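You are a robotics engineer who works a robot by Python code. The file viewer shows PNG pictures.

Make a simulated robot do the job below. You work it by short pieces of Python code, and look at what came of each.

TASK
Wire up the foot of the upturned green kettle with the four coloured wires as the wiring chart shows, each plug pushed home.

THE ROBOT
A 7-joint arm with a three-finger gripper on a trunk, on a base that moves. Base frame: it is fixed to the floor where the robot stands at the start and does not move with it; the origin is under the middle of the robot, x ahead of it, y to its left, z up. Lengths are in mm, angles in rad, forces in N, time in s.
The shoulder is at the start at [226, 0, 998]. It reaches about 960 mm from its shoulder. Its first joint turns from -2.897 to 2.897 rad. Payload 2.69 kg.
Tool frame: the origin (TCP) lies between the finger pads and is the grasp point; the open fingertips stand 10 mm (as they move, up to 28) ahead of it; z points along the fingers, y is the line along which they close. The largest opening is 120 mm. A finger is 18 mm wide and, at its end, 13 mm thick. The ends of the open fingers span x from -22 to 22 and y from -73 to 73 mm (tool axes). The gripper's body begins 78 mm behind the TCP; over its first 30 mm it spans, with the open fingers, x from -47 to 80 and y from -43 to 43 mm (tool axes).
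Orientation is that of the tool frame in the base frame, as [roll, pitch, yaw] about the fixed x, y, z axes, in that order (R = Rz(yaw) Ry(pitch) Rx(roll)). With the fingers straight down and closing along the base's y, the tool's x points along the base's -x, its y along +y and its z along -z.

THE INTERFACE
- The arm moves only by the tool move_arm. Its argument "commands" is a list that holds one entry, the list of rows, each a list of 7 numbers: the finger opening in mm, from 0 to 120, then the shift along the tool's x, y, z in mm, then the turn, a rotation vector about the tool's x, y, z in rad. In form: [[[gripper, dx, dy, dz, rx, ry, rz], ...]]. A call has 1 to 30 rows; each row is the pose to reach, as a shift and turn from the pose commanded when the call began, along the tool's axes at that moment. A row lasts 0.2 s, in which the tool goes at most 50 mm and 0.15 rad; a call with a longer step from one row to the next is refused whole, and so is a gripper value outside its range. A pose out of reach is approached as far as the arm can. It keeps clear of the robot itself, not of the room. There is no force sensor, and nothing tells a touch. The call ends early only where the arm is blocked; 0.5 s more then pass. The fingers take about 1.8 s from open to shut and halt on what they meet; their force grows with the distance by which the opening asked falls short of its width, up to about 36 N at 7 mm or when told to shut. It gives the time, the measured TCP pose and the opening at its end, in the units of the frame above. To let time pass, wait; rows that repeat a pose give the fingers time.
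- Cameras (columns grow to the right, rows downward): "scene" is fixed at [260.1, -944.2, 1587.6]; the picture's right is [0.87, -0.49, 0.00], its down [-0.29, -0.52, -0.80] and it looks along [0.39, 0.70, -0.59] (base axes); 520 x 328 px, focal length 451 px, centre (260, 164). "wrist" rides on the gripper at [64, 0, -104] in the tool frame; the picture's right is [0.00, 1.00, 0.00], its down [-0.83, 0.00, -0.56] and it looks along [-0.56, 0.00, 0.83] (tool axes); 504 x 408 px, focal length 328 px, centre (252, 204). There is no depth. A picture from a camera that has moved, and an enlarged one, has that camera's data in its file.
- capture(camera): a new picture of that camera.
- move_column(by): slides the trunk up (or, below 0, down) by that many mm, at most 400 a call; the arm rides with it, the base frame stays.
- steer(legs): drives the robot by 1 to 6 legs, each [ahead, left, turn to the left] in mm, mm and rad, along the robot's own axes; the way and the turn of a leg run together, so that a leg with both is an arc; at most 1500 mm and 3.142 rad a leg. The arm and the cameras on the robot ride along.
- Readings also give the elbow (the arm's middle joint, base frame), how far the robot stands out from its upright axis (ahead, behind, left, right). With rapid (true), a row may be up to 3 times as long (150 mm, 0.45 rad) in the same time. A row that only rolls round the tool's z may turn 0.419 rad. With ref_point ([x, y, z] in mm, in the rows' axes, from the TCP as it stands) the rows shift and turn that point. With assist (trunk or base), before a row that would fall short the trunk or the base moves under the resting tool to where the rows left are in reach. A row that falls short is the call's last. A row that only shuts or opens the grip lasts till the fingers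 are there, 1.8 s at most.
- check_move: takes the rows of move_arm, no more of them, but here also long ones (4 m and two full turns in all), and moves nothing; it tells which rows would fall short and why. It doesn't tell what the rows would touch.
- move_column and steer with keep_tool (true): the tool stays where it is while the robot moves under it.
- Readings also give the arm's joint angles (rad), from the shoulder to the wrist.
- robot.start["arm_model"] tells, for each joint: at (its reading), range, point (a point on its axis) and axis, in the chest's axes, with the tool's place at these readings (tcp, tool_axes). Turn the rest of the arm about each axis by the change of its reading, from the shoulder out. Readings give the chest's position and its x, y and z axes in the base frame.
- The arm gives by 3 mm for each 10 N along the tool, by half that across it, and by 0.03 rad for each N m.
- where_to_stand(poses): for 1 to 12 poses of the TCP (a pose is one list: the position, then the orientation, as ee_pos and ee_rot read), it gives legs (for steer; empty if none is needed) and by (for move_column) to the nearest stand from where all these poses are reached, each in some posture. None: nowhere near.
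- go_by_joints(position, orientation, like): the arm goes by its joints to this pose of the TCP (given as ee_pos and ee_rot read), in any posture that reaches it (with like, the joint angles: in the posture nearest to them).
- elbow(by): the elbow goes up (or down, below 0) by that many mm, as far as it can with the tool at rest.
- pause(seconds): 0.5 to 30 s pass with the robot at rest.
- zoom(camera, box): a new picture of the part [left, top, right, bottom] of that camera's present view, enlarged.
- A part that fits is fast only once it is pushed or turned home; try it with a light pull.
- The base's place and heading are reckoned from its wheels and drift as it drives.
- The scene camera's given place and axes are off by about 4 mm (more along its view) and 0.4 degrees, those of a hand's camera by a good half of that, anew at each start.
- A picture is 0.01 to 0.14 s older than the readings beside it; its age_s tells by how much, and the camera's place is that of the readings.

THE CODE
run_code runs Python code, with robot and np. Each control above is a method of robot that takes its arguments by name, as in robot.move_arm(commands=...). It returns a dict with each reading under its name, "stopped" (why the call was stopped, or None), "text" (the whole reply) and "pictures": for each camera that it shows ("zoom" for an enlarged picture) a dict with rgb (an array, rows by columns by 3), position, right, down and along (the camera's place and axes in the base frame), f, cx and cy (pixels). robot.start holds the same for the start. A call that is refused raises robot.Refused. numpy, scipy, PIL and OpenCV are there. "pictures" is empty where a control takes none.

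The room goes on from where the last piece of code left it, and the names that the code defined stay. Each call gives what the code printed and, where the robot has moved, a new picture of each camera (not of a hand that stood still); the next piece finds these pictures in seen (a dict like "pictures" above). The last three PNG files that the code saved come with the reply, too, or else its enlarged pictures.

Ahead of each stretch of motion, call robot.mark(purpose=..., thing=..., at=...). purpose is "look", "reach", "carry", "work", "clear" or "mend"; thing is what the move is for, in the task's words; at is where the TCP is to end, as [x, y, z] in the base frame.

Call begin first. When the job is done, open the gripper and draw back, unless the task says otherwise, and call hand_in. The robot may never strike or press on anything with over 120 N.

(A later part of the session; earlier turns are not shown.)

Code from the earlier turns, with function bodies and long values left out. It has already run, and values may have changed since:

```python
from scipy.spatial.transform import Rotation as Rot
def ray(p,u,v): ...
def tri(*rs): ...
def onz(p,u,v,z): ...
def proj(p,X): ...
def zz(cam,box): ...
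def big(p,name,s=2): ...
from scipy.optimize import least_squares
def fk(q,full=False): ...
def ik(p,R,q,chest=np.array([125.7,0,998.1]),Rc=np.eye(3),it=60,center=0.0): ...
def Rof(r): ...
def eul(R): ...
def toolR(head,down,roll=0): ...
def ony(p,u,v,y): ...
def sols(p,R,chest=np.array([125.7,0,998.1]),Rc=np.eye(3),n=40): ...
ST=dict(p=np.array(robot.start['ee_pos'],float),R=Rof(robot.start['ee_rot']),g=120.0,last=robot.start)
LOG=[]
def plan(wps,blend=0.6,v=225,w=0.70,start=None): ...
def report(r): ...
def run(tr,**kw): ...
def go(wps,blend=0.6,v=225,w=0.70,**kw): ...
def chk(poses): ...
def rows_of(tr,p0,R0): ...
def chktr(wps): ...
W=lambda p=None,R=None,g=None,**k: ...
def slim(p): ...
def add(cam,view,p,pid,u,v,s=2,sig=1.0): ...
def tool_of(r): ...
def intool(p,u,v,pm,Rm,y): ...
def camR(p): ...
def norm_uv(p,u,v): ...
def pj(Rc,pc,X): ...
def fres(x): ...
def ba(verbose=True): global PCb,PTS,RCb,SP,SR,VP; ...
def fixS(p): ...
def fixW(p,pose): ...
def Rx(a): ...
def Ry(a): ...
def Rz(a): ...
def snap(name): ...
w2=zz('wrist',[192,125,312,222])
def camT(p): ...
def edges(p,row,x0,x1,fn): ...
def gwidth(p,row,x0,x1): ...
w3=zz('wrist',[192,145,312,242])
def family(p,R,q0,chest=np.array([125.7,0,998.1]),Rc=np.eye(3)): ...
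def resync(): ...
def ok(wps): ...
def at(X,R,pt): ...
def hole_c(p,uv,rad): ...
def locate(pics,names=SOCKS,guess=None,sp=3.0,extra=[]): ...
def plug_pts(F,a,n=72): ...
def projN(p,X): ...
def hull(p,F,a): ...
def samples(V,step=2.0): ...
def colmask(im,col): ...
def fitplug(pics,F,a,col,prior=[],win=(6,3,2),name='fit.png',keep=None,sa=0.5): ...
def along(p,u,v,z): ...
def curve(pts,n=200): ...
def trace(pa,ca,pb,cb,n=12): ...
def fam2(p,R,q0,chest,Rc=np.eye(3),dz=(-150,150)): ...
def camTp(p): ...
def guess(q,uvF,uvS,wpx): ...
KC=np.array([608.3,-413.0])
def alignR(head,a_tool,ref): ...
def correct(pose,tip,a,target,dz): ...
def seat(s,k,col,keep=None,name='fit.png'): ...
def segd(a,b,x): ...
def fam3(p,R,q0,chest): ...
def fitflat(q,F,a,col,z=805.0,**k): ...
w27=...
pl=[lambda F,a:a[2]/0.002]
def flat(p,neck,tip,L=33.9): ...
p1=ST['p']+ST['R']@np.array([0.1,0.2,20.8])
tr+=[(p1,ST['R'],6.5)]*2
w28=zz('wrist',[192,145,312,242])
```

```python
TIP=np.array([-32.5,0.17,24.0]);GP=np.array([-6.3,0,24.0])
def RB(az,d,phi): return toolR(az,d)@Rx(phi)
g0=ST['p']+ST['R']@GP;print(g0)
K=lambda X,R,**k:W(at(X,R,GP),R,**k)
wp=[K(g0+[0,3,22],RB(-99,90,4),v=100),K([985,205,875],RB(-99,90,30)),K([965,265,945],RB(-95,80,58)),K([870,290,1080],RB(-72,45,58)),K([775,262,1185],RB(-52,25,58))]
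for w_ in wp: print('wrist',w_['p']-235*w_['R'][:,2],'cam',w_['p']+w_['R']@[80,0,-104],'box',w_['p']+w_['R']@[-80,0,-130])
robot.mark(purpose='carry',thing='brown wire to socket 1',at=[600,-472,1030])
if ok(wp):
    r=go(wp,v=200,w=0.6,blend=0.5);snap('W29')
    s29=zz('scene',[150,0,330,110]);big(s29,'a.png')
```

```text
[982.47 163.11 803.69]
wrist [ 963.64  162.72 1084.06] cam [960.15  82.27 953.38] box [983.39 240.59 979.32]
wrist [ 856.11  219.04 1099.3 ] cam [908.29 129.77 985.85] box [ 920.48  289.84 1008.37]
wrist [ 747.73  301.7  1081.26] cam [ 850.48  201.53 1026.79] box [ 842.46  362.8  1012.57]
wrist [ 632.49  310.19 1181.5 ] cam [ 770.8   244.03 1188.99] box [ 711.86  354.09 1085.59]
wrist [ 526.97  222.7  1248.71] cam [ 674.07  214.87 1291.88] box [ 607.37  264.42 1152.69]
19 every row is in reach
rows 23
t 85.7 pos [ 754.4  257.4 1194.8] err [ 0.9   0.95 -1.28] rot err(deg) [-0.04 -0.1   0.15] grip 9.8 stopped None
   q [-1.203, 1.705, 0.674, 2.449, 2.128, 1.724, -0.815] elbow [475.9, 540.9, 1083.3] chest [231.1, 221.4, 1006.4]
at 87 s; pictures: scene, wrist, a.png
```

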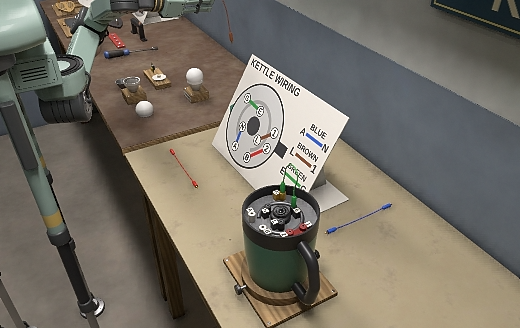

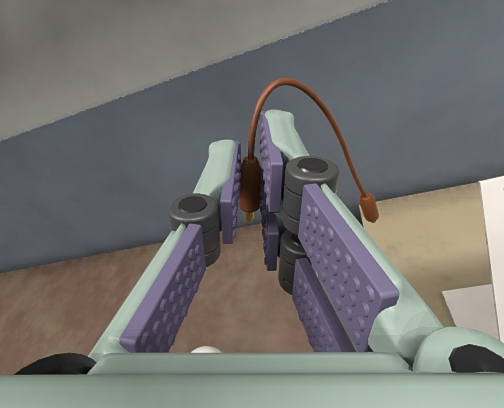

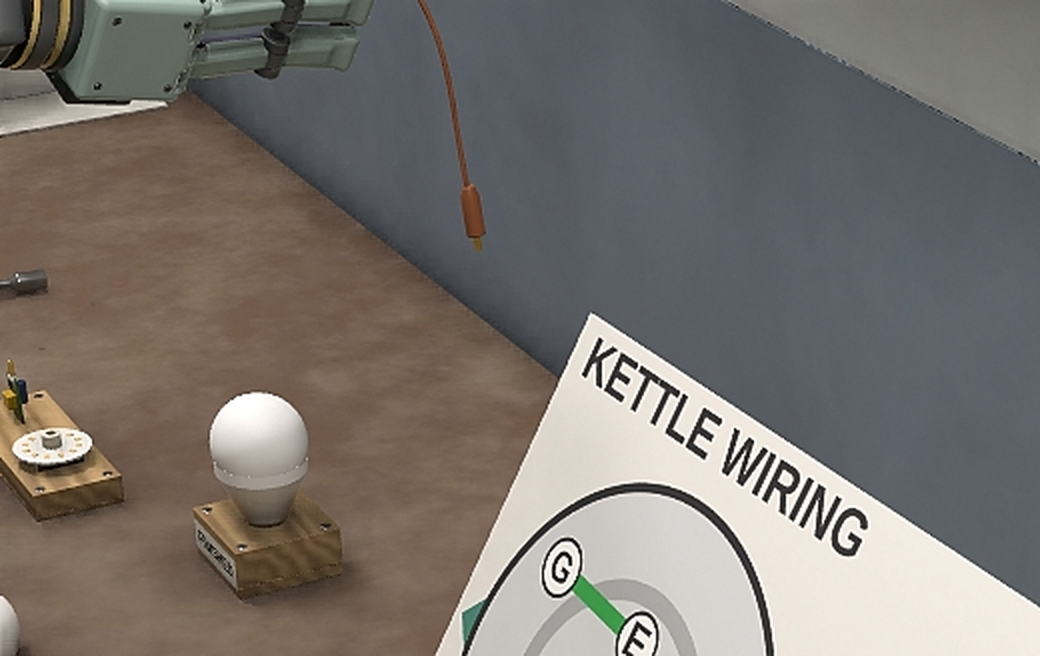

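```python
pose=tool_of(ST['last'])
X,e=tri(ray(fixW(seen['wrist'],pose),369,207),ray(fixS(s29),472/2,210/2));gp=pose[0]+pose[1]@GP;print(X,e,X-gp,np.degrees(np.arctan2(*(X-gp)[1::-1])))
O=PTS['one'];L=PTS['L']
qn=np.array(ST['last']['joint angles'])
for sx,sy,cz in[(50,-450,1006),(0,-420,1006),(50,-450,900)]:
    ch=np.array([sx-100,sy,cz]);print('---',sx,sy,cz)
    for nm,X,R in(('lvl',O+[0,0,22],toolR(8,2)),('piv',O+[0,0,18],toolR(8,62)),('P2',[659,-506,938],toolR(100,72)),('L',L+[0,0,18],toolR(45,65))):
        print(nm);fam2(at(X,R,GP),R,[-0.9,1.7,1.1,2.0,2.0,1.6,-1.5],ch)
```

```text
[ 820.27  213.41 1093.63] [1.11, 1.11] [ 44.37 -49.58 -90.11] -48.173814500687655
--- 50 -450 1006
lvl
  no ik [-1.03  2.14  1.69  2.41  2.86  1.41 -2.06] 0.002975350769216608
piv
   elbow [ 349.73 -248.35 1024.95] [-0.67  1.56  0.9   1.73  1.97  2.01 -0.97]
   elbow [ 319.58 -222.22 1085.39] [-0.79  1.75  1.08  1.73  1.76  1.8  -1.04]
   elbow [ 289.51 -216.   1142.88] [-0.87  1.93  1.22  1.73  1.58  1.6  -1.06]
   elbow [ 258.55 -226.71 1199.67] [-0.93  2.12  1.37  1.73  1.41  1.4  -1.04]
P2
   elbow [ 385.99 -369.95 1113.52] [-0.34  1.87  1.53  1.04  1.54  1.99 -2.41]
   elbow [ 366.19 -386.51 1169.87] [-0.3   2.08  1.92  1.04  1.19  1.79 -2.36]
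L
   elbow [ 324.1  -241.3  1116.32] [-0.74  1.84  1.16  1.67  1.71  2.01 -1.64]
   elbow [ 293.53 -241.8  1173.95] [-0.81  2.03  1.32  1.67  1.52  1.81 -1.65]
--- 0 -420 1006
lvl
   elbow [ 229.79 -201.31 1179.87] [-0.87  2.09  1.75  2.24  2.85  1.39 -2.01]
piv
   elbow [ 329.37 -270.89 1017.78] [-0.5   1.54  0.86  1.54  2.13  2.01 -0.87]
   elbow [ 305.45 -239.31 1076.07] [-0.62  1.72  1.08  1.54  1.87  1.81 -0.97]
   elbow [ 279.2  -228.69 1133.7 ] [-0.7   1.9   1.27  1.54  1.66  1.61 -1.  ]
   elbow [ 250.69 -236.4  1191.21] [-0.75  2.1   1.46  1.54  1.45  1.41 -1.  ]
P2
   elbow [ 349.34 -442.01 1097.32] [-0.04  1.82  1.52  0.52  1.76  2.   -2.16]
L
   elbow [ 307.03 -258.71 1108.86] [-0.58  1.82  1.19  1.46  1.82  2.01 -1.56]
   elbow [ 279.24 -256.52 1167.74] [-0.64  2.02  1.4   1.46  1.58  1.81 -1.59]
--- 50 -450 900
lvl
   elbow [ 300.57 -191.15  867.28] [-0.89  1.43  1.06  2.33  2.86  1.62 -1.11]
   elbow [ 277.76 -170.39  928.39] [-0.98  1.61  1.15  2.33  2.77  1.56 -1.3 ]
   elbow [ 253.65 -163.91  986.84] [-1.05  1.78  1.22  2.33  2.7   1.49 -1.47]
   elbow [ 227.32 -170.21 1045.38] [-1.11  1.96  1.28  2.33  2.64  1.4  -1.64]
   elbow [ 199.99 -189.41 1101.13] [-1.16  2.14  1.34  2.33  2.6   1.31 -1.8 ]
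piv
   elbow [ 340.65 -266.79 1013.22] [-0.64  1.83  0.88  1.49  1.8   2.01 -0.91]
   elbow [ 297.38 -249.5  1071.65] [-0.78  2.02  1.08  1.49  1.54  1.78 -0.93]
P2
   elbow [ 359.95 -426.8  1085.07] [-0.18  2.14  1.87  0.74  1.23  2.   -2.2 ]
L
   elbow [ 297.45 -274.53 1097.07] [-0.72  2.11  1.19  1.42  1.52  1.99 -1.5 ]
at 87 s; pictures: none, as the robot has not moved
```

```python
r=robot.steer(legs=[[-261,-671,0]]);ST['last']=r;resync();report(r);print(r['robot x, y, heading'])
s30=zz('scene',[170,40,350,240]);big(s30,'a.png')
w30=zz('wrist',[150,150,400,352]);big(w30,'b.png')
```

```text
t 92.0 pos [ 495.3 -401.2 1193.8] err [0. 0. 0.] rot err(deg) [0. 0. 0.] grip 9.8 stopped None
   q [-1.201, 1.705, 0.674, 2.449, 2.128, 1.724, -0.812] elbow [217.4, -117.9, 1082.1] chest [-29.3, -440.0, 1006.2]
[-154.5, -440.2, 0.005]
at 93 s; pictures: scene, wrist, a.png, b.png
```

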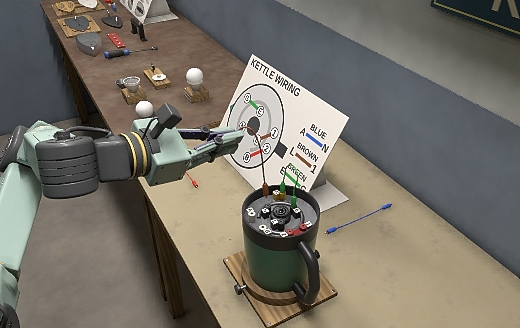

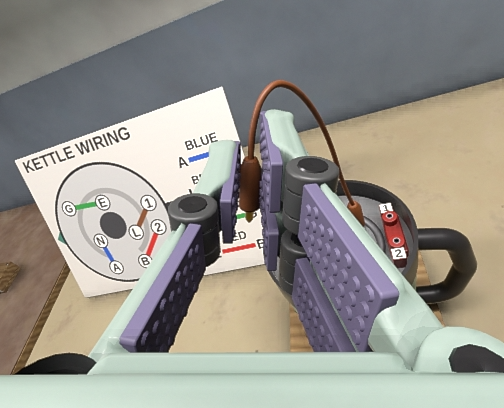

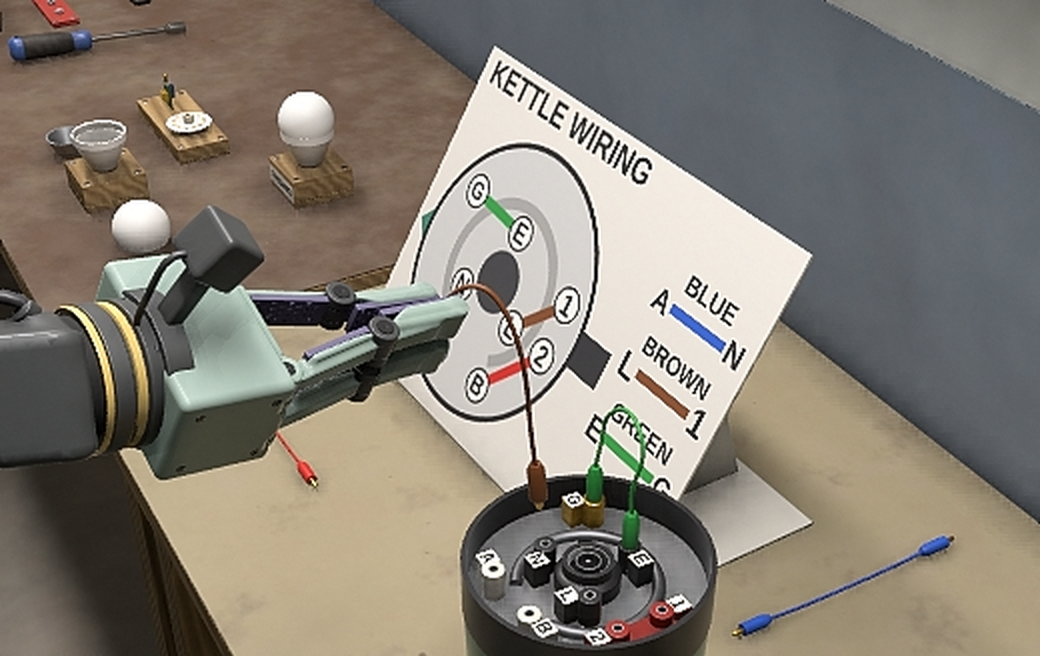

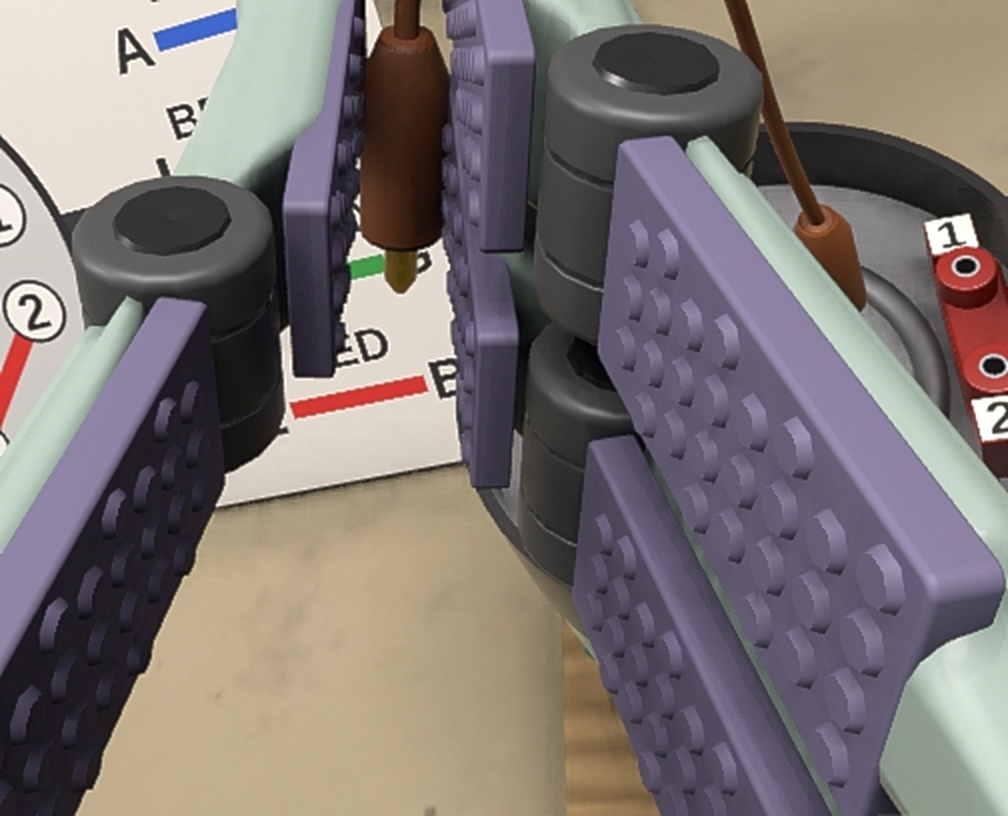

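```python
DR=np.eye(3);Dt=np.zeros(3)
def tool_raw(r): return np.array(r['ee_pos'],float),Rof(r['ee_rot'])
def tool_of(r):
    p,R=tool_raw(r);return DR@p+Dt,DR@R
def report(r):
    ST['last']=r;pm,Rm=tool_of(r)
    print('t',r['t'],'pos',pm,'err',pm-ST['p'],'rot err(deg)',np.degrees(Rot.from_matrix(Rm@ST['R'].T).as_rotvec()),'grip',r['gripper_width'],'stopped',r['stopped'])
    print('   q',r['joint angles'],'elbow',r['elbow'],'chest',r['chest position'])
def run(tr,**kw):
    for i in range(0,len(tr),30):
        ch=tr[i:i+30]
        r=robot.move_arm(commands=[rows_of(ch,ST['p'],ST['R'])],**kw)
        ST['p'],ST['R'],ST['g']=ch[-1][0].copy(),ch[-1][1].copy(),ch[-1][2]
        report(r);LOG.append(r)
        if r['stopped'] or 'out of reach' in r['text']:
            print('!!',r['text']);resync();break
    return r
def drift(obs,sobs=[]):
    """obs: (world point, wrist picture, (u,v) 1x); sobs: (tool point, scene picture, uv)"""
    global DR,Dt
    p0,R0=tool_of(ST['last'])
    def res(x):
        P=p0+x[:3];R=Rot.from_rotvec(x[3:]).as_matrix()@R0
        e=[(pj(R@RCb,P+R@PCb,X)-norm_uv(p,*c))*np.linalg.norm(X-P-R@PCb)/sg for X,p,c,sg in obs]
        e+=[(pj(SR,SP,P+R@X)-norm_uv(p,*c))*np.linalg.norm(P-SP)/sg for X,p,c,sg in sobs]
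        return np.r_[np.concatenate(e),x[:3]/[20,20,1.5],x[3:]/[0.002,0.002,0.02]]
    r=least_squares(res,np.zeros(6));print('drift',r.x[:3],np.degrees(r.x[3:]),'res',r.fun.round(1))
    dR=Rot.from_rotvec([0,0,r.x[5]]).as_matrix();DR=dR@DR;Dt=dR@(Dt-p0)+p0+r.x[:3]*[1,1,0];resync()
CTL=np.array([847.9,136.2,1062.1])
w30c=zz('wrist',[0,130,84,198]);big(w30c,'a.png')
drift([(PTS['one'],w30,np.array([964.5,266])/2,0.3),(PTS['two'],w30,np.array([992.5,365])/2,0.3),(CTL,seen['wrist'],(15,159),3)],[(np.array([24,18,-25.]),s30,np.array([381,327])/2,3)])
print(ST['p'])
```

```text
drift [ 1.95 -3.45  0.25] [-0.06  0.    0.14] res [ 0.1 -0.5 -0.1  0.4  0.4  0.7  0.6  0.4  0.1 -0.2  0.2 -0.5  0.   0.1]
[ 497.25 -404.65 1193.8 ]
at 93 s; pictures: a.png
```

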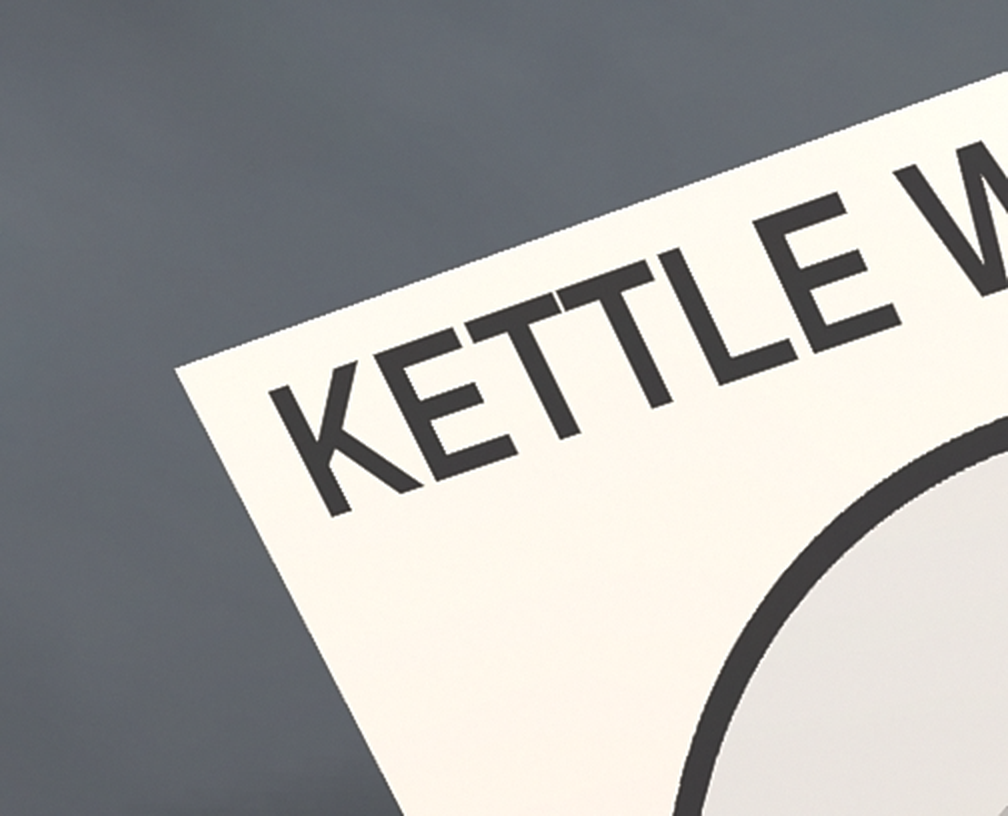

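```python
R1=RB(-50,12,58)
wp=[K([590,-475,1175],RB(-50,20,58)),K([620,-474,1138],R1)]
if ok(wp):
    r=go(wp,v=150,blend=0.4)
    r=robot.move_column(by=-80);ST['p']=ST['p']+[0,0,-80];report(r)
    R3=toolR(8,2.0,-0.5)
    wp=[W(at(O+[0,0,16],R3,TIP),R3,v=60,w=0.35),W(at(O+[0,0,6],R3,TIP),v=40)]
    if ok(wp):
        r=go(wp,blend=0.3);snap('W31')
        s31=zz('scene',[255,175,345,255]);big(s31,'a.png')
        w31=zz('wrist',[192,165,312,262]);big(w31,'b.png')
```

```text
5 every row is in reach
rows 8
t 95.3 pos [ 596.93 -479.42 1146.8 ] err [-0.33 -0.86 -0.01] rot err(deg) [-0.02  0.14  0.2 ] grip 9.8 stopped None
   q [-0.96, 1.721, 1.082, 2.347, 2.585, 1.653, -1.173] elbow [299.1, -169.4, 1078.8] chest [-28.2, -439.2, 1005.4]
t 97.2 pos [ 597.32 -478.52 1067.  ] err [0.07 0.04 0.19] rot err(deg) [-0.02  0.14  0.09] grip 9.8 stopped None
   q [-0.958, 1.724, 1.084, 2.347, 2.583, 1.651, -1.173] elbow [299.8, -167.0, 1000.1] chest [-28.3, -438.5, 926.7]
6 every row is in reach
rows 6
t 98.8 pos [ 598.11 -471.81 1039.2 ] err [-2.09 -1.21  0.74] rot err(deg) [ 0.32  0.09 -0.18] grip 9.8 stopped None
   q [-0.984, 1.597, 1.169, 2.417, 2.793, 1.62, -1.333] elbow [295.9, -160.5, 950.4] chest [-28.2, -438.6, 926.7]
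at 99 s; pictures: scene, wrist, a.png, b.png
```

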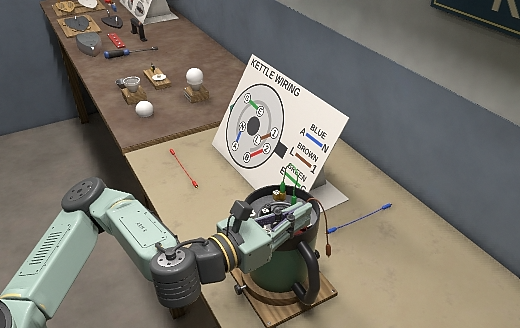

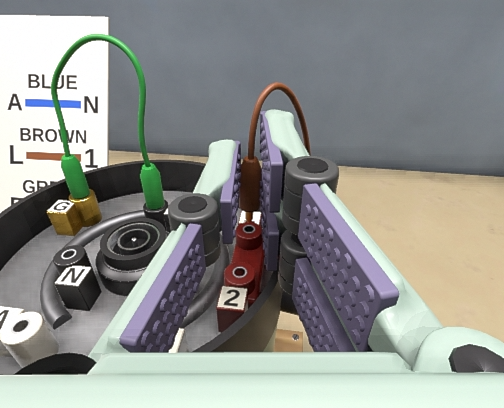

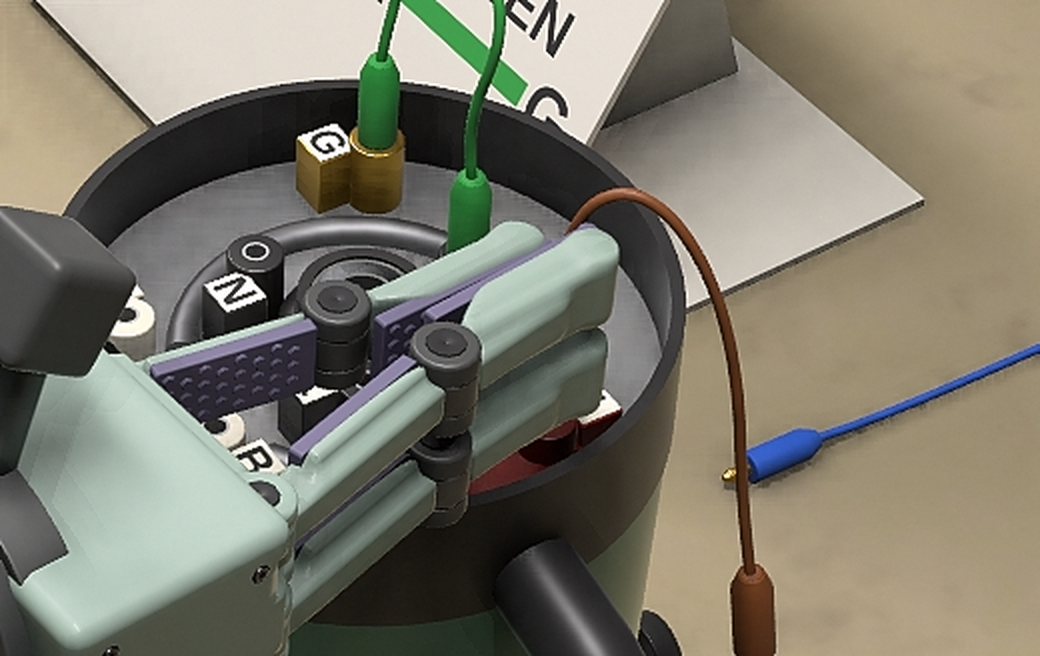

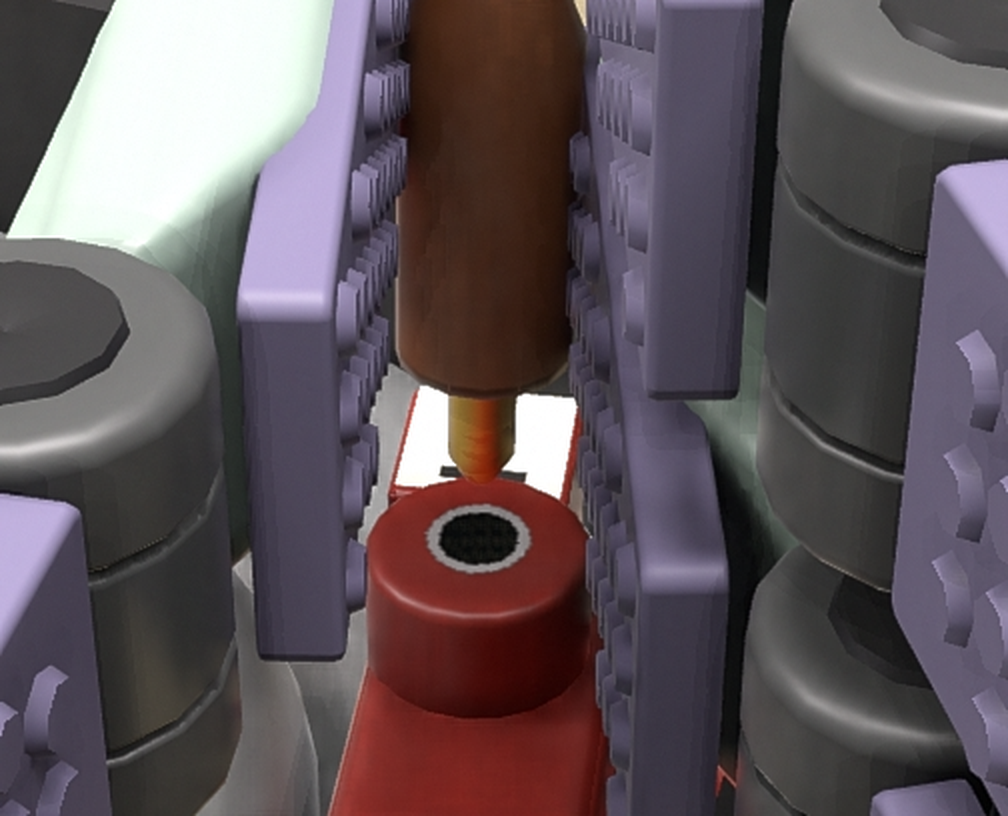

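```python
w31a=zz('wrist',[192,145,312,242]);big(w31a,'a.png')
w31b=zz('wrist',[190,215,300,304]);w31c=zz('wrist',[0,235,125,336])
pose=locate([w31b,w31c],['one','two','N','A'])
def flat2(p,neck,tip): 
    n,t=flat(p,neck,tip);return t
flat(w28,(494,124),(485,648))
```

```text
locate [('one', [540.6, 129.0]), ('two', [455.9, 524.0]), ('N', [555.0, 155.1]), ('A', [166.8, 735.8])] shift [-0.22  0.46 -0.17] [ 0.08 -0.02 -0.14] res [ 0.   0.1 -0.3  0.2  0.4 -0.8 -0.1  0.4]
z 24.3 neck [ 1.12  0.7  24.31] tip [-32.78   0.21  24.31]
at 99 s; pictures: a.png
```

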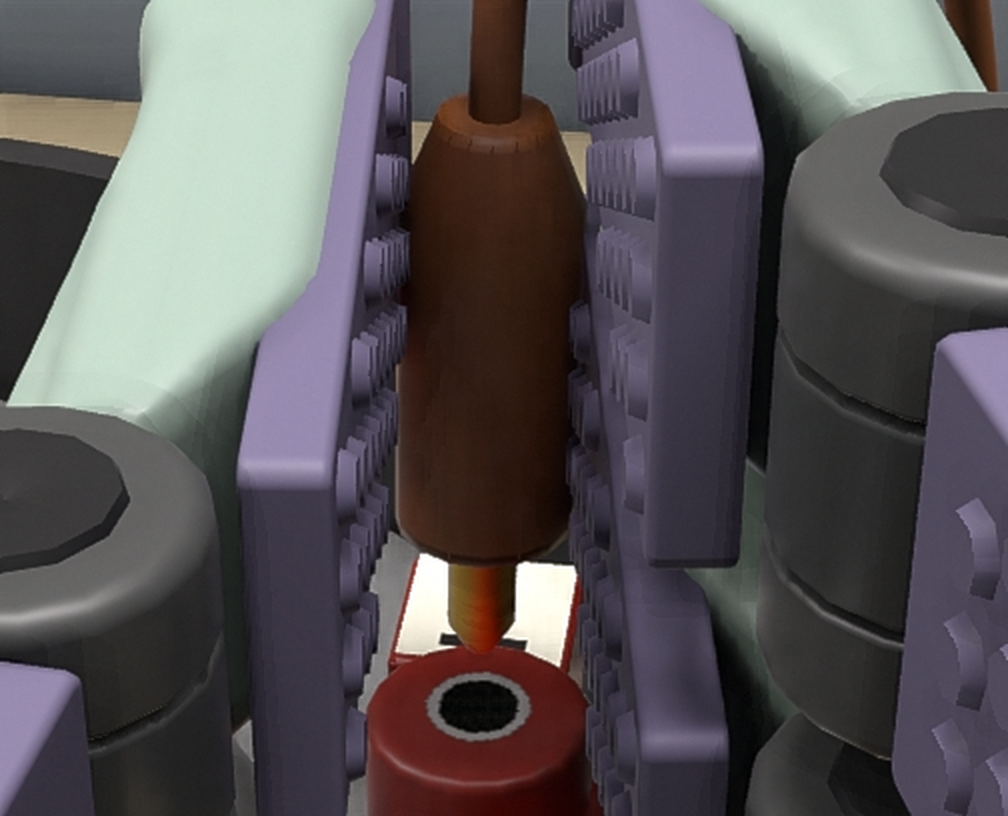

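```python
q=camT(w31a);TIP=onz(q,481/2,650/2,24.5);NK=onz(q,496/2,123/2,24.5);At=(NK-TIP)/np.linalg.norm(NK-TIP);print(TIP,At)
tipw=pose[0]+pose[1]@TIP;print('tip-O',tipw-O,'axis',np.degrees(pose[1]@At))
aw=pose[1]@At-np.sin(np.radians(1.5))*np.array([np.cos(np.radians(8)),np.sin(np.radians(8)),0])
p1,R1=correct(pose,tipw,aw,O,2.5)
robot.mark(purpose='work',thing='push the brown plug into socket 1',at=list(p1+[0,0,-12]))
r=go([W(p1,R1,v=20),W(p1+[0,0,-7.8],v=15)],blend=0.2);snap('W32')
w32=zz('wrist',[192,145,312,242]);big(w32,'a.png')
w32b=zz('wrist',[190,205,300,294]);w32c=zz('wrist',[0,220,125,321])
s32=zz('scene',[275,195,335,245]);big(s32,'b.png')
pose=locate([w32b,w32c],['two','N','A']);print('tip-O',pose[0]+pose[1]@TIP-O)
```

```text
[-33.07  -0.02  24.5 ] [1.   0.02 0.  ]
tip-O [-1.88 -0.39  5.98] axis [ 2.16 -1.   57.25]
rows 5
t 100.5 pos [ 600.5  -469.81 1029.5 ] err [-1.17 -0.31  2.54] rot err(deg) [-0.14 -0.27 -0.08] grip 9.8 stopped None
   q [-0.988, 1.566, 1.204, 2.426, 2.85, 1.607, -1.363] elbow [297.8, -158.1, 938.0] chest [-28.4, -438.6, 926.8]
locate [('two', [454.4, 505.2]), ('N', [456.2, 143.8])] shift [ 0.12 -0.06 -0.96] [ 0.16 -0.   -0.18] res [-0.1  0.6  0.1 -0.5]
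tip-O [ 1.44  0.18 -4.18]
at 101 s; pictures: scene, wrist, a.png, b.png
```

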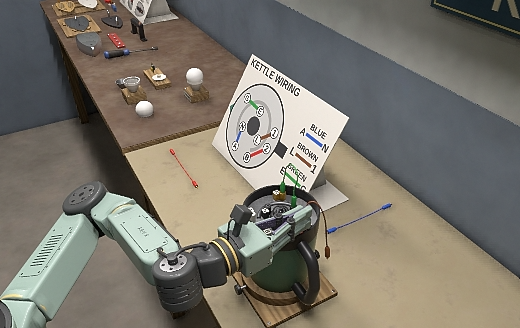

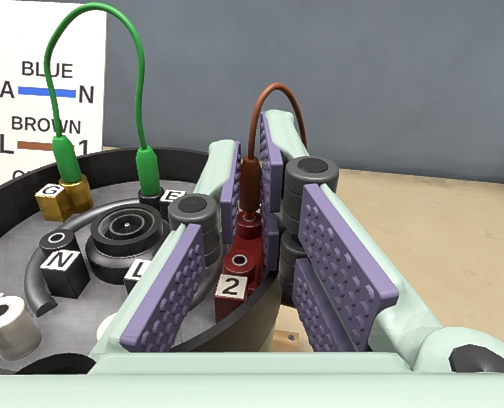

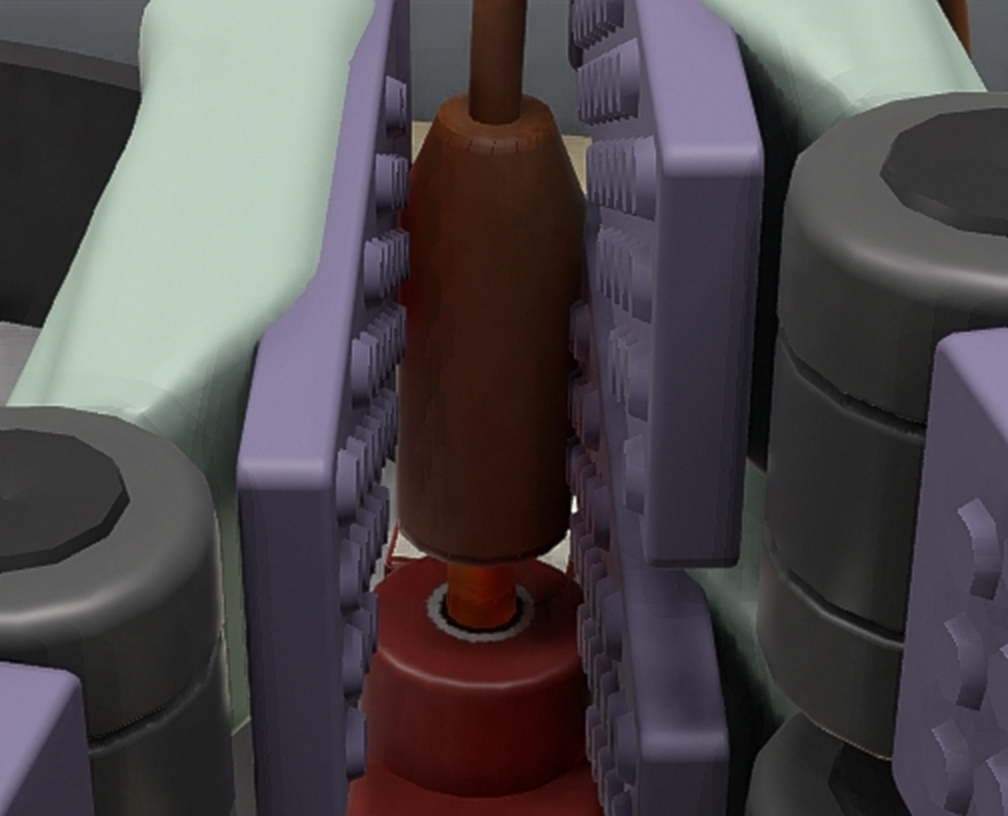

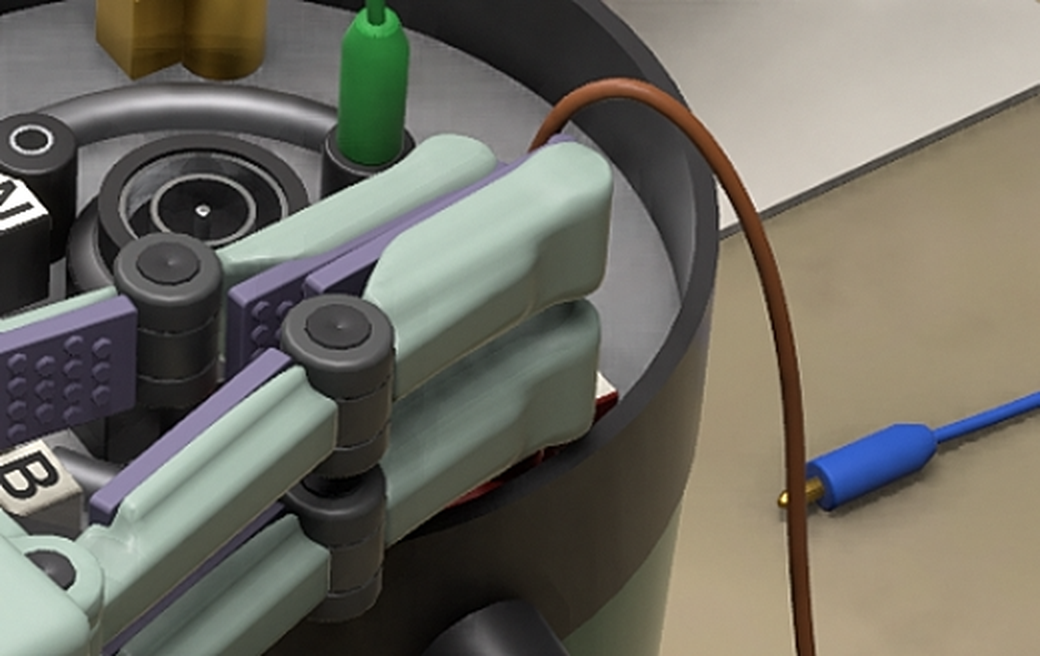

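```python
q=camT(w32);print('ring',onz(q,479/2,612/2,24.5))
GP=np.array([-6.3,0.5,24.5]);gp=ST['p']+ST['R']@GP;R0=ST['R'].copy()
def piv(R0,d): return R0@Ry(-d)
print(piv(R0,30)[:,2])
wp=[W(at(gp+[0,0,-1.0-0.5*d/60],piv(R0,d),GP),piv(R0,d)) for d in(6,12,18,24,30,36,42,48,54,60)]
if ok(wp):
    r=go(wp,w=0.45,blend=0.3);snap('W33')
    w33=zz('wrist',[192,135,312,232]);big(w33,'a.png')
    s33=zz('scene',[275,185,345,250]);big(s33,'b.png')
```

```text
ring [-30.3   -0.14  24.5 ]
[ 0.85  0.1  -0.52]
9 every row is in reach
rows 14
t 103.7 pos [ 619.2  -467.26 1042.4 ] err [-0.4  -0.84 -0.65] rot err(deg) [ 0.05 -0.33  0.04] grip 9.5 stopped None
   q [-0.794, 1.892, 0.991, 1.651, 1.621, 1.831, -1.026] elbow [328.4, -218.8, 1058.1] chest [-28.1, -438.6, 926.4]
at 104 s; pictures: scene, wrist, a.png, b.png
```

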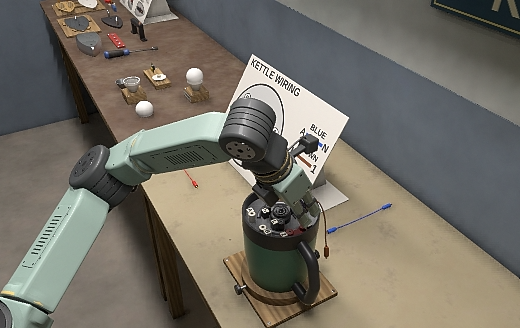

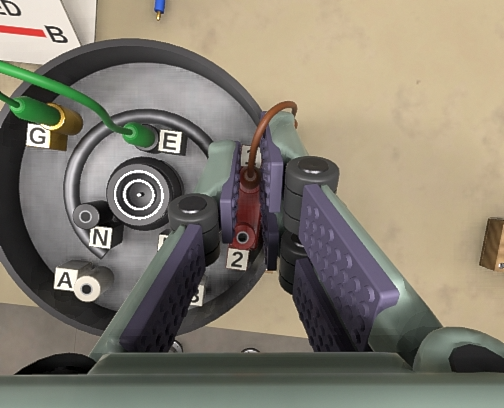

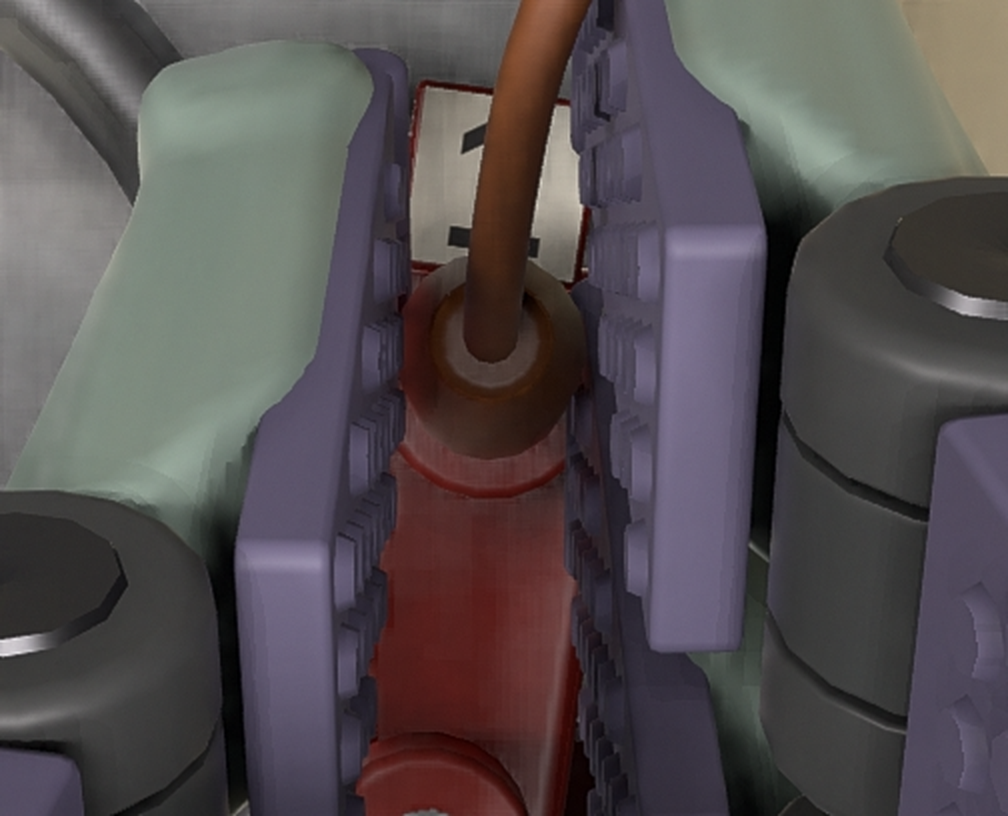

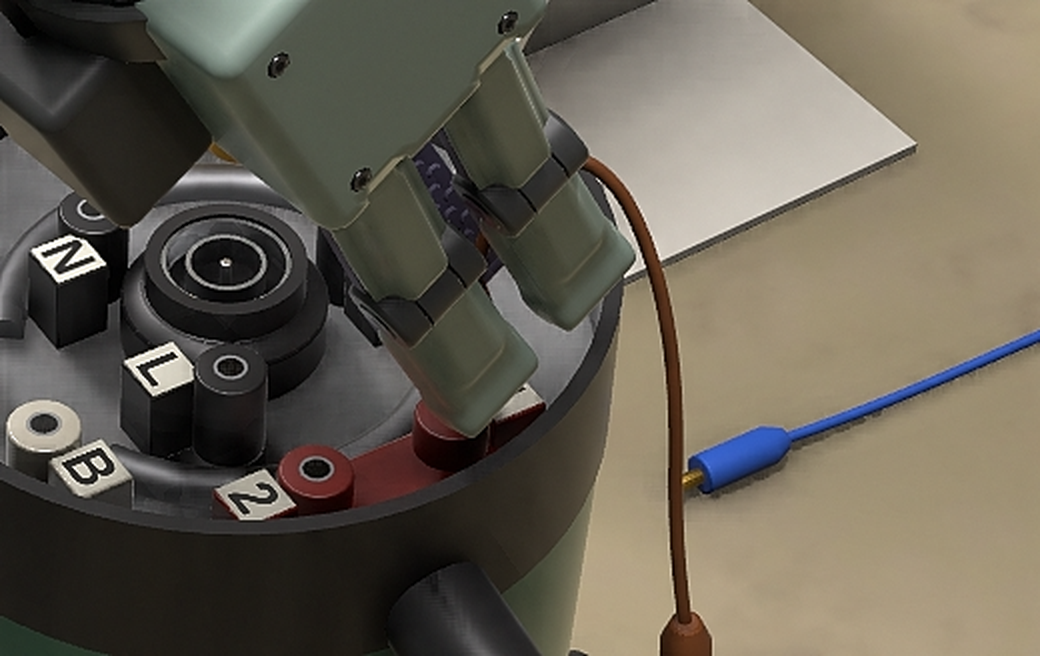

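```python
w33b=zz('wrist',[60,180,270,320]);w33c=zz('wrist',[60,195,160,305])
pose=locate([w33b,w33c],['two','N','A']);print('gp-O',pose[0]+pose[1]@GP-O,'true-cmd',pose[0]-ST['p'])
q=fixW(w33,pose)
for z in(1024,1026,1028,1030):print(z,onz(q,493/2,343/2,z)-O,np.linalg.norm(onz(q,432/2,343/2,z)-onz(q,554/2,343/2,z)))
for c in[(-22,18,27),(-22,5,28),(-4,18,27),(22,18,27)]:
    X=pose[0]+pose[1]@c;print(X,np.linalg.norm(X[:2]-KC))
print('neck dia ref',np.linalg.norm(onz(camT(w32),436/2,123/2,24.5)-onz(camT(w32),555/2,123/2,24.5)))
```

```text
locate [('two', [876.4, 348.2]), ('N', [122.4, 248.2]), ('A', [127.3, 596.8]), ('N', [322.3, 160.9]), ('A', [330.0, 699.5])] shift [0.49 0.87 1.25] [-0.04 -0.03 -0.14] res [-0.6  1.2 -0.3 -1.3  0.5  0.4 -0.2 -1.2  0.5  0.5]
gp-O [ 3.22  1.08 20.04] true-cmd [0.09 0.03 0.6 ]
1024 [ 2.66  1.01 24.85] 6.302108417252842
1026 [ 2.65  1.07 26.85] 6.213833124749732
1028 [ 2.65  1.14 28.85] 6.1255578322466775
1030 [ 2.64  1.2  30.85] 6.037282539743623
[ 616.12 -486.15 1009.98] 73.5691885715458
[ 614.82 -473.24 1008.69] 60.59505203442979
[ 631.7  -483.71 1018.66] 74.48416518791812
[ 654.2  -480.19 1031.2 ] 81.37180772632466
neck dia ref 6.1717367836483
at 104 s; pictures: 224_zoom.png, 225_zoom.png
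```

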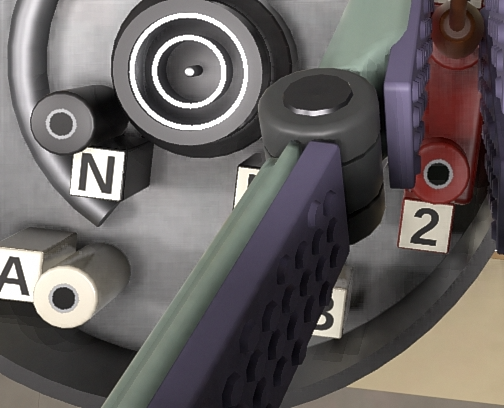

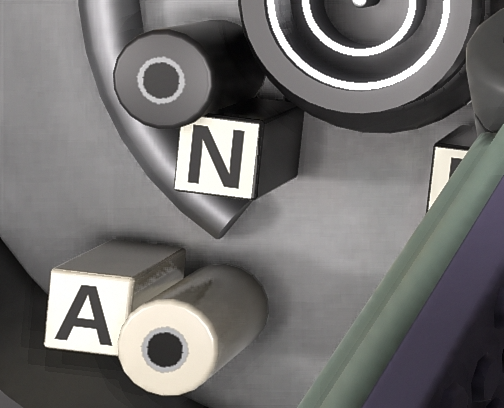

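```python
ST['p']=pose[0].copy()-[0.3,0,0]
hd=np.array([np.cos(np.radians(8)),np.sin(np.radians(8)),0]);c0=O+[0,0,-2]
dR=Rot.from_rotvec(hd*np.radians(1.4)).as_matrix()
p1=c0+dR@(ST['p']-c0);R1=dR@ST['R']
gp=p1+R1@GP-hd*2.6
R2=piv(R1,-1.2)
wp=[W(at(gp+[0,0,-1.5],R1,GP),R1,v=10),W(at(gp+hd*0.2+[0,0,-4.5],R2,GP),R2,v=10),W(at(gp+hd*0.2+[0,0,-9],R2,GP),v=12)]
r=go(wp,blend=0.2);snap('W34')
w34=zz('wrist',[192,135,312,232]);big(w34,'a.png')
s34=zz('scene',[275,185,345,250]);big(s34,'b.png')
w34b=zz('wrist',[192,205,300,292]);w34c=zz('wrist',[50,190,170,320])
pose=locate([w34b,w34c],['two','N','A']);print('gp-O',pose[0]+pose[1]@GP-O,'true-cmd',pose[0]-ST['p'])
```

```text
rows 7
t 105.6 pos [ 616.7  -468.87 1038.  ] err [ 0.04 -0.95  3.45] rot err(deg) [ 0.02 -0.38  0.08] grip 9.5 stopped None
   q [-0.803, 1.894, 1.002, 1.691, 1.639, 1.826, -1.044] elbow [323.6, -219.9, 1057.1] chest [-28.6, -438.5, 926.5]
locate [('two', [468.6, 268.8]), ('N', [327.3, 133.8]), ('A', [329.0, 602.5])] shift [-0.77  0.84  0.66] [-0.02 -0.02 -0.16] res [-0.3  0.7 -0.3 -1.8  0.5  0.4]
gp-O [-0.09  0.1  15.17] true-cmd [-0.72 -0.11  4.11]
at 106 s; pictures: scene, wrist, a.png, b.png
```

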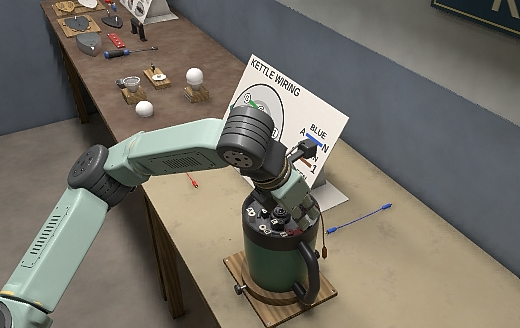

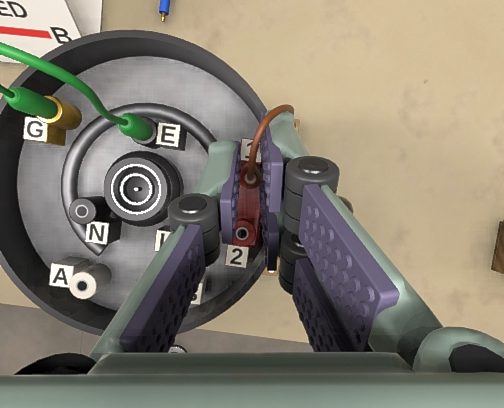

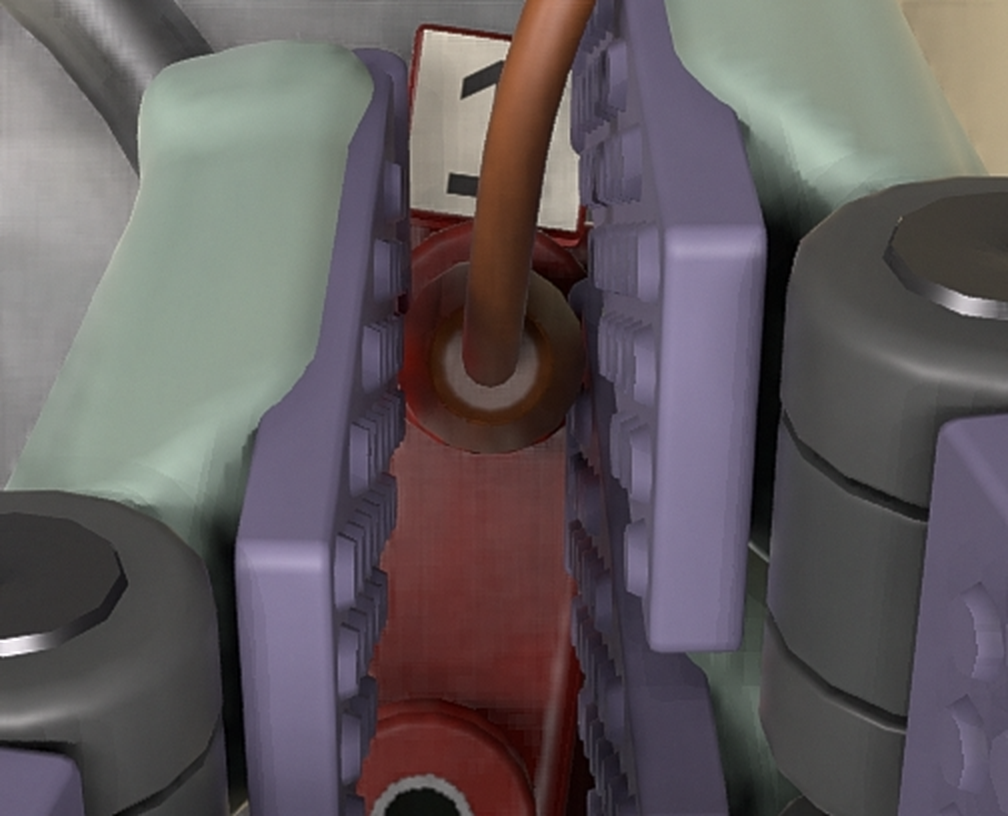

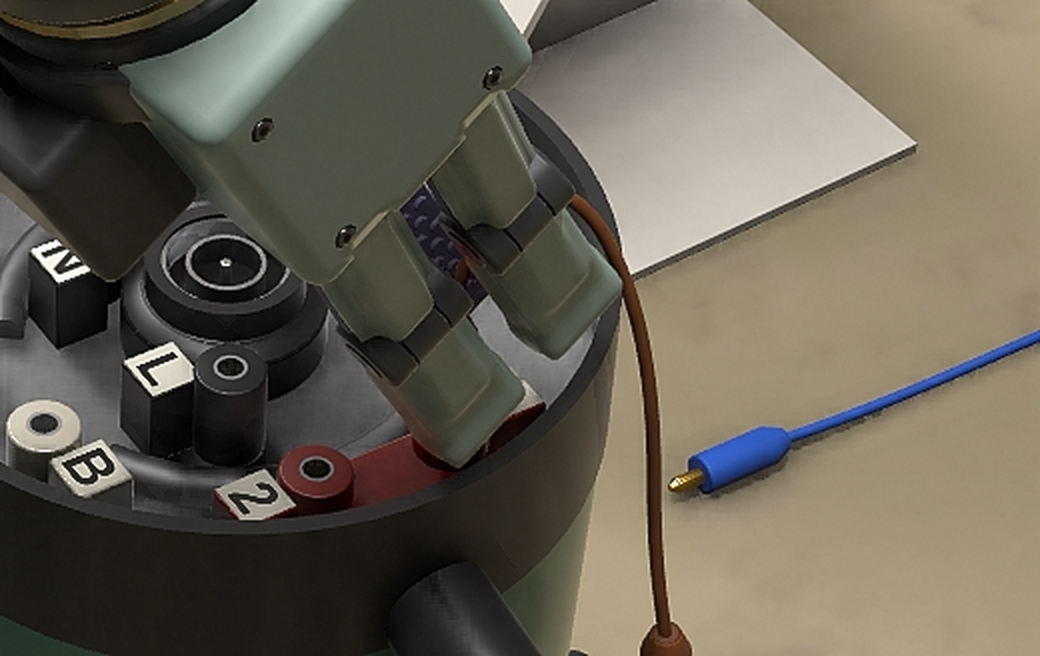

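```python
r=go([W(ST['p']+[0,0,-2.2],v=10)],blend=0.2);snap('W35')
w35=zz('wrist',[192,135,312,232]);big(w35,'a.png')
w35b=zz('wrist',[192,205,300,292]);w35c=zz('wrist',[50,190,170,320])
pose=locate([w35b,w35c],['two','N','A']);print('gp-O',pose[0]+pose[1]@GP-O,'true-cmd',pose[0]-ST['p'])
```

```text
rows 3
t 106.2 pos [ 616.6  -468.87 1038.  ] err [-0.06 -0.95  5.65] rot err(deg) [ 0.03 -0.44  0.08] grip 9.5 stopped None
   q [-0.803, 1.894, 1.004, 1.693, 1.641, 1.824, -1.045] elbow [323.6, -219.9, 1057.1] chest [-28.8, -438.5, 926.7]
locate [('two', [468.3, 269.0]), ('N', [326.7, 133.5]), ('A', [327.5, 602.7])] shift [-0.71  0.83  0.58] [-0.03 -0.03 -0.13] res [-0.3  0.8 -0.4 -1.8  0.7  0.4]
gp-O [-0.1   0.09 15.09] true-cmd [-0.77 -0.12  6.23]
at 106 s; pictures: scene, wrist, a.png
```

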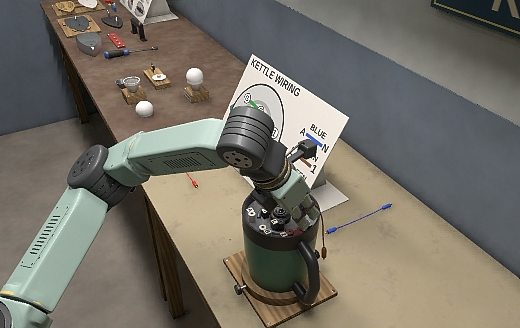

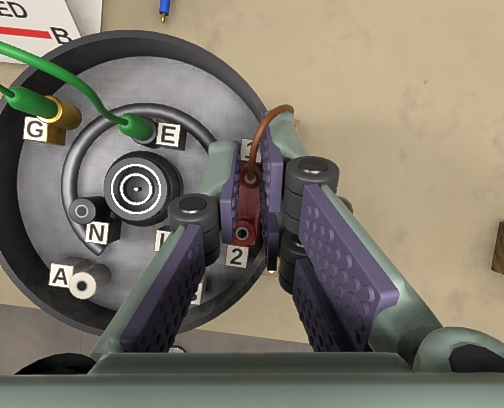

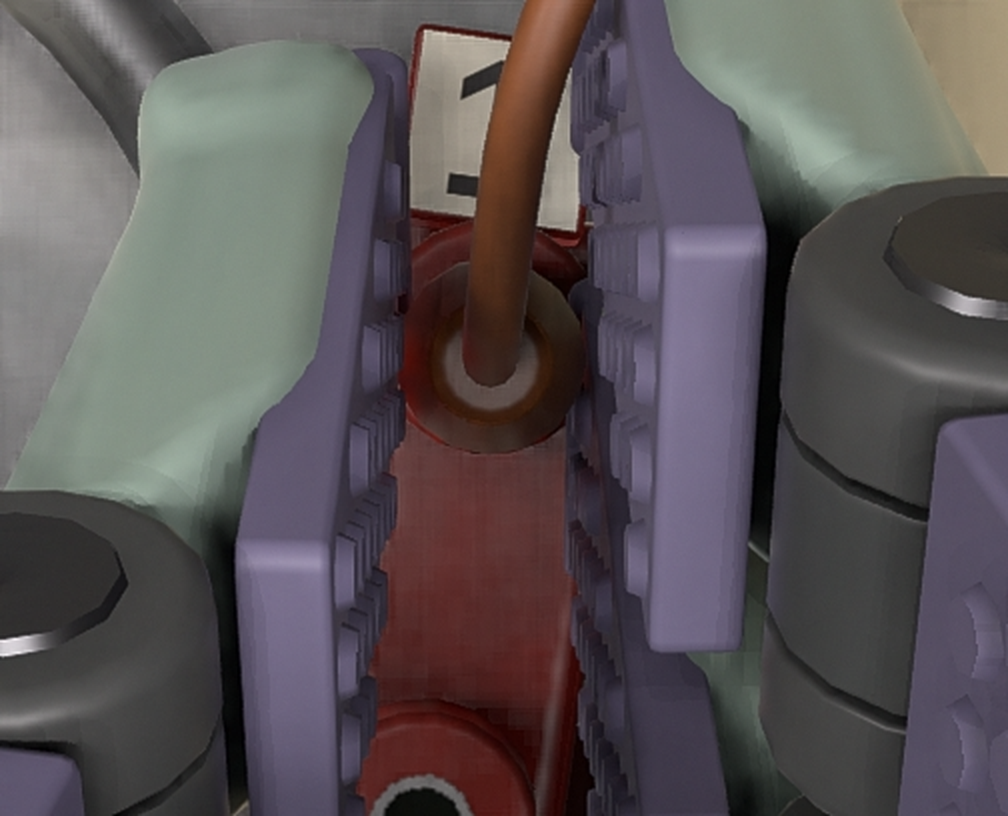

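```python
robot.mark(purpose='work',thing='light pull on the brown plug in 1',at=list(ST['p']+[0,0,7.4]))
r=go([W(ST['p']+[-0.5,0,7.4],v=20)],blend=0.2);snap('W36')
w36b=zz('wrist',[192,205,300,292]);w36c=zz('wrist',[50,190,170,320])
pose=locate([w36b,w36c],['two','N','A']);print('gp-O',pose[0]+pose[1]@GP-O,'true-cmd',pose[0]-ST['p'])
```

```text
rows 3
t 107.0 pos [ 617.   -468.87 1038.  ] err [ 0.84 -0.95 -1.75] rot err(deg) [ 0.04 -0.2   0.05] grip 9.5 stopped None
   q [-0.801, 1.897, 1.004, 1.684, 1.634, 1.829, -1.04] elbow [324.2, -216.2, 1062.3] chest [-28.2, -438.8, 926.9]
locate [('two', [468.5, 268.7]), ('N', [328.7, 134.0]), ('A', [331.5, 601.3])] shift [-0.91  0.8   0.82] [-0.02 -0.01 -0.14] res [-0.3  0.6 -0.1 -1.9  0.4  0.5]
gp-O [-0.01  0.07 15.31] true-cmd [-0.07 -0.14 -0.93]
at 107 s; pictures: scene, wrist, 238_zoom.png, 239_zoom.png
```

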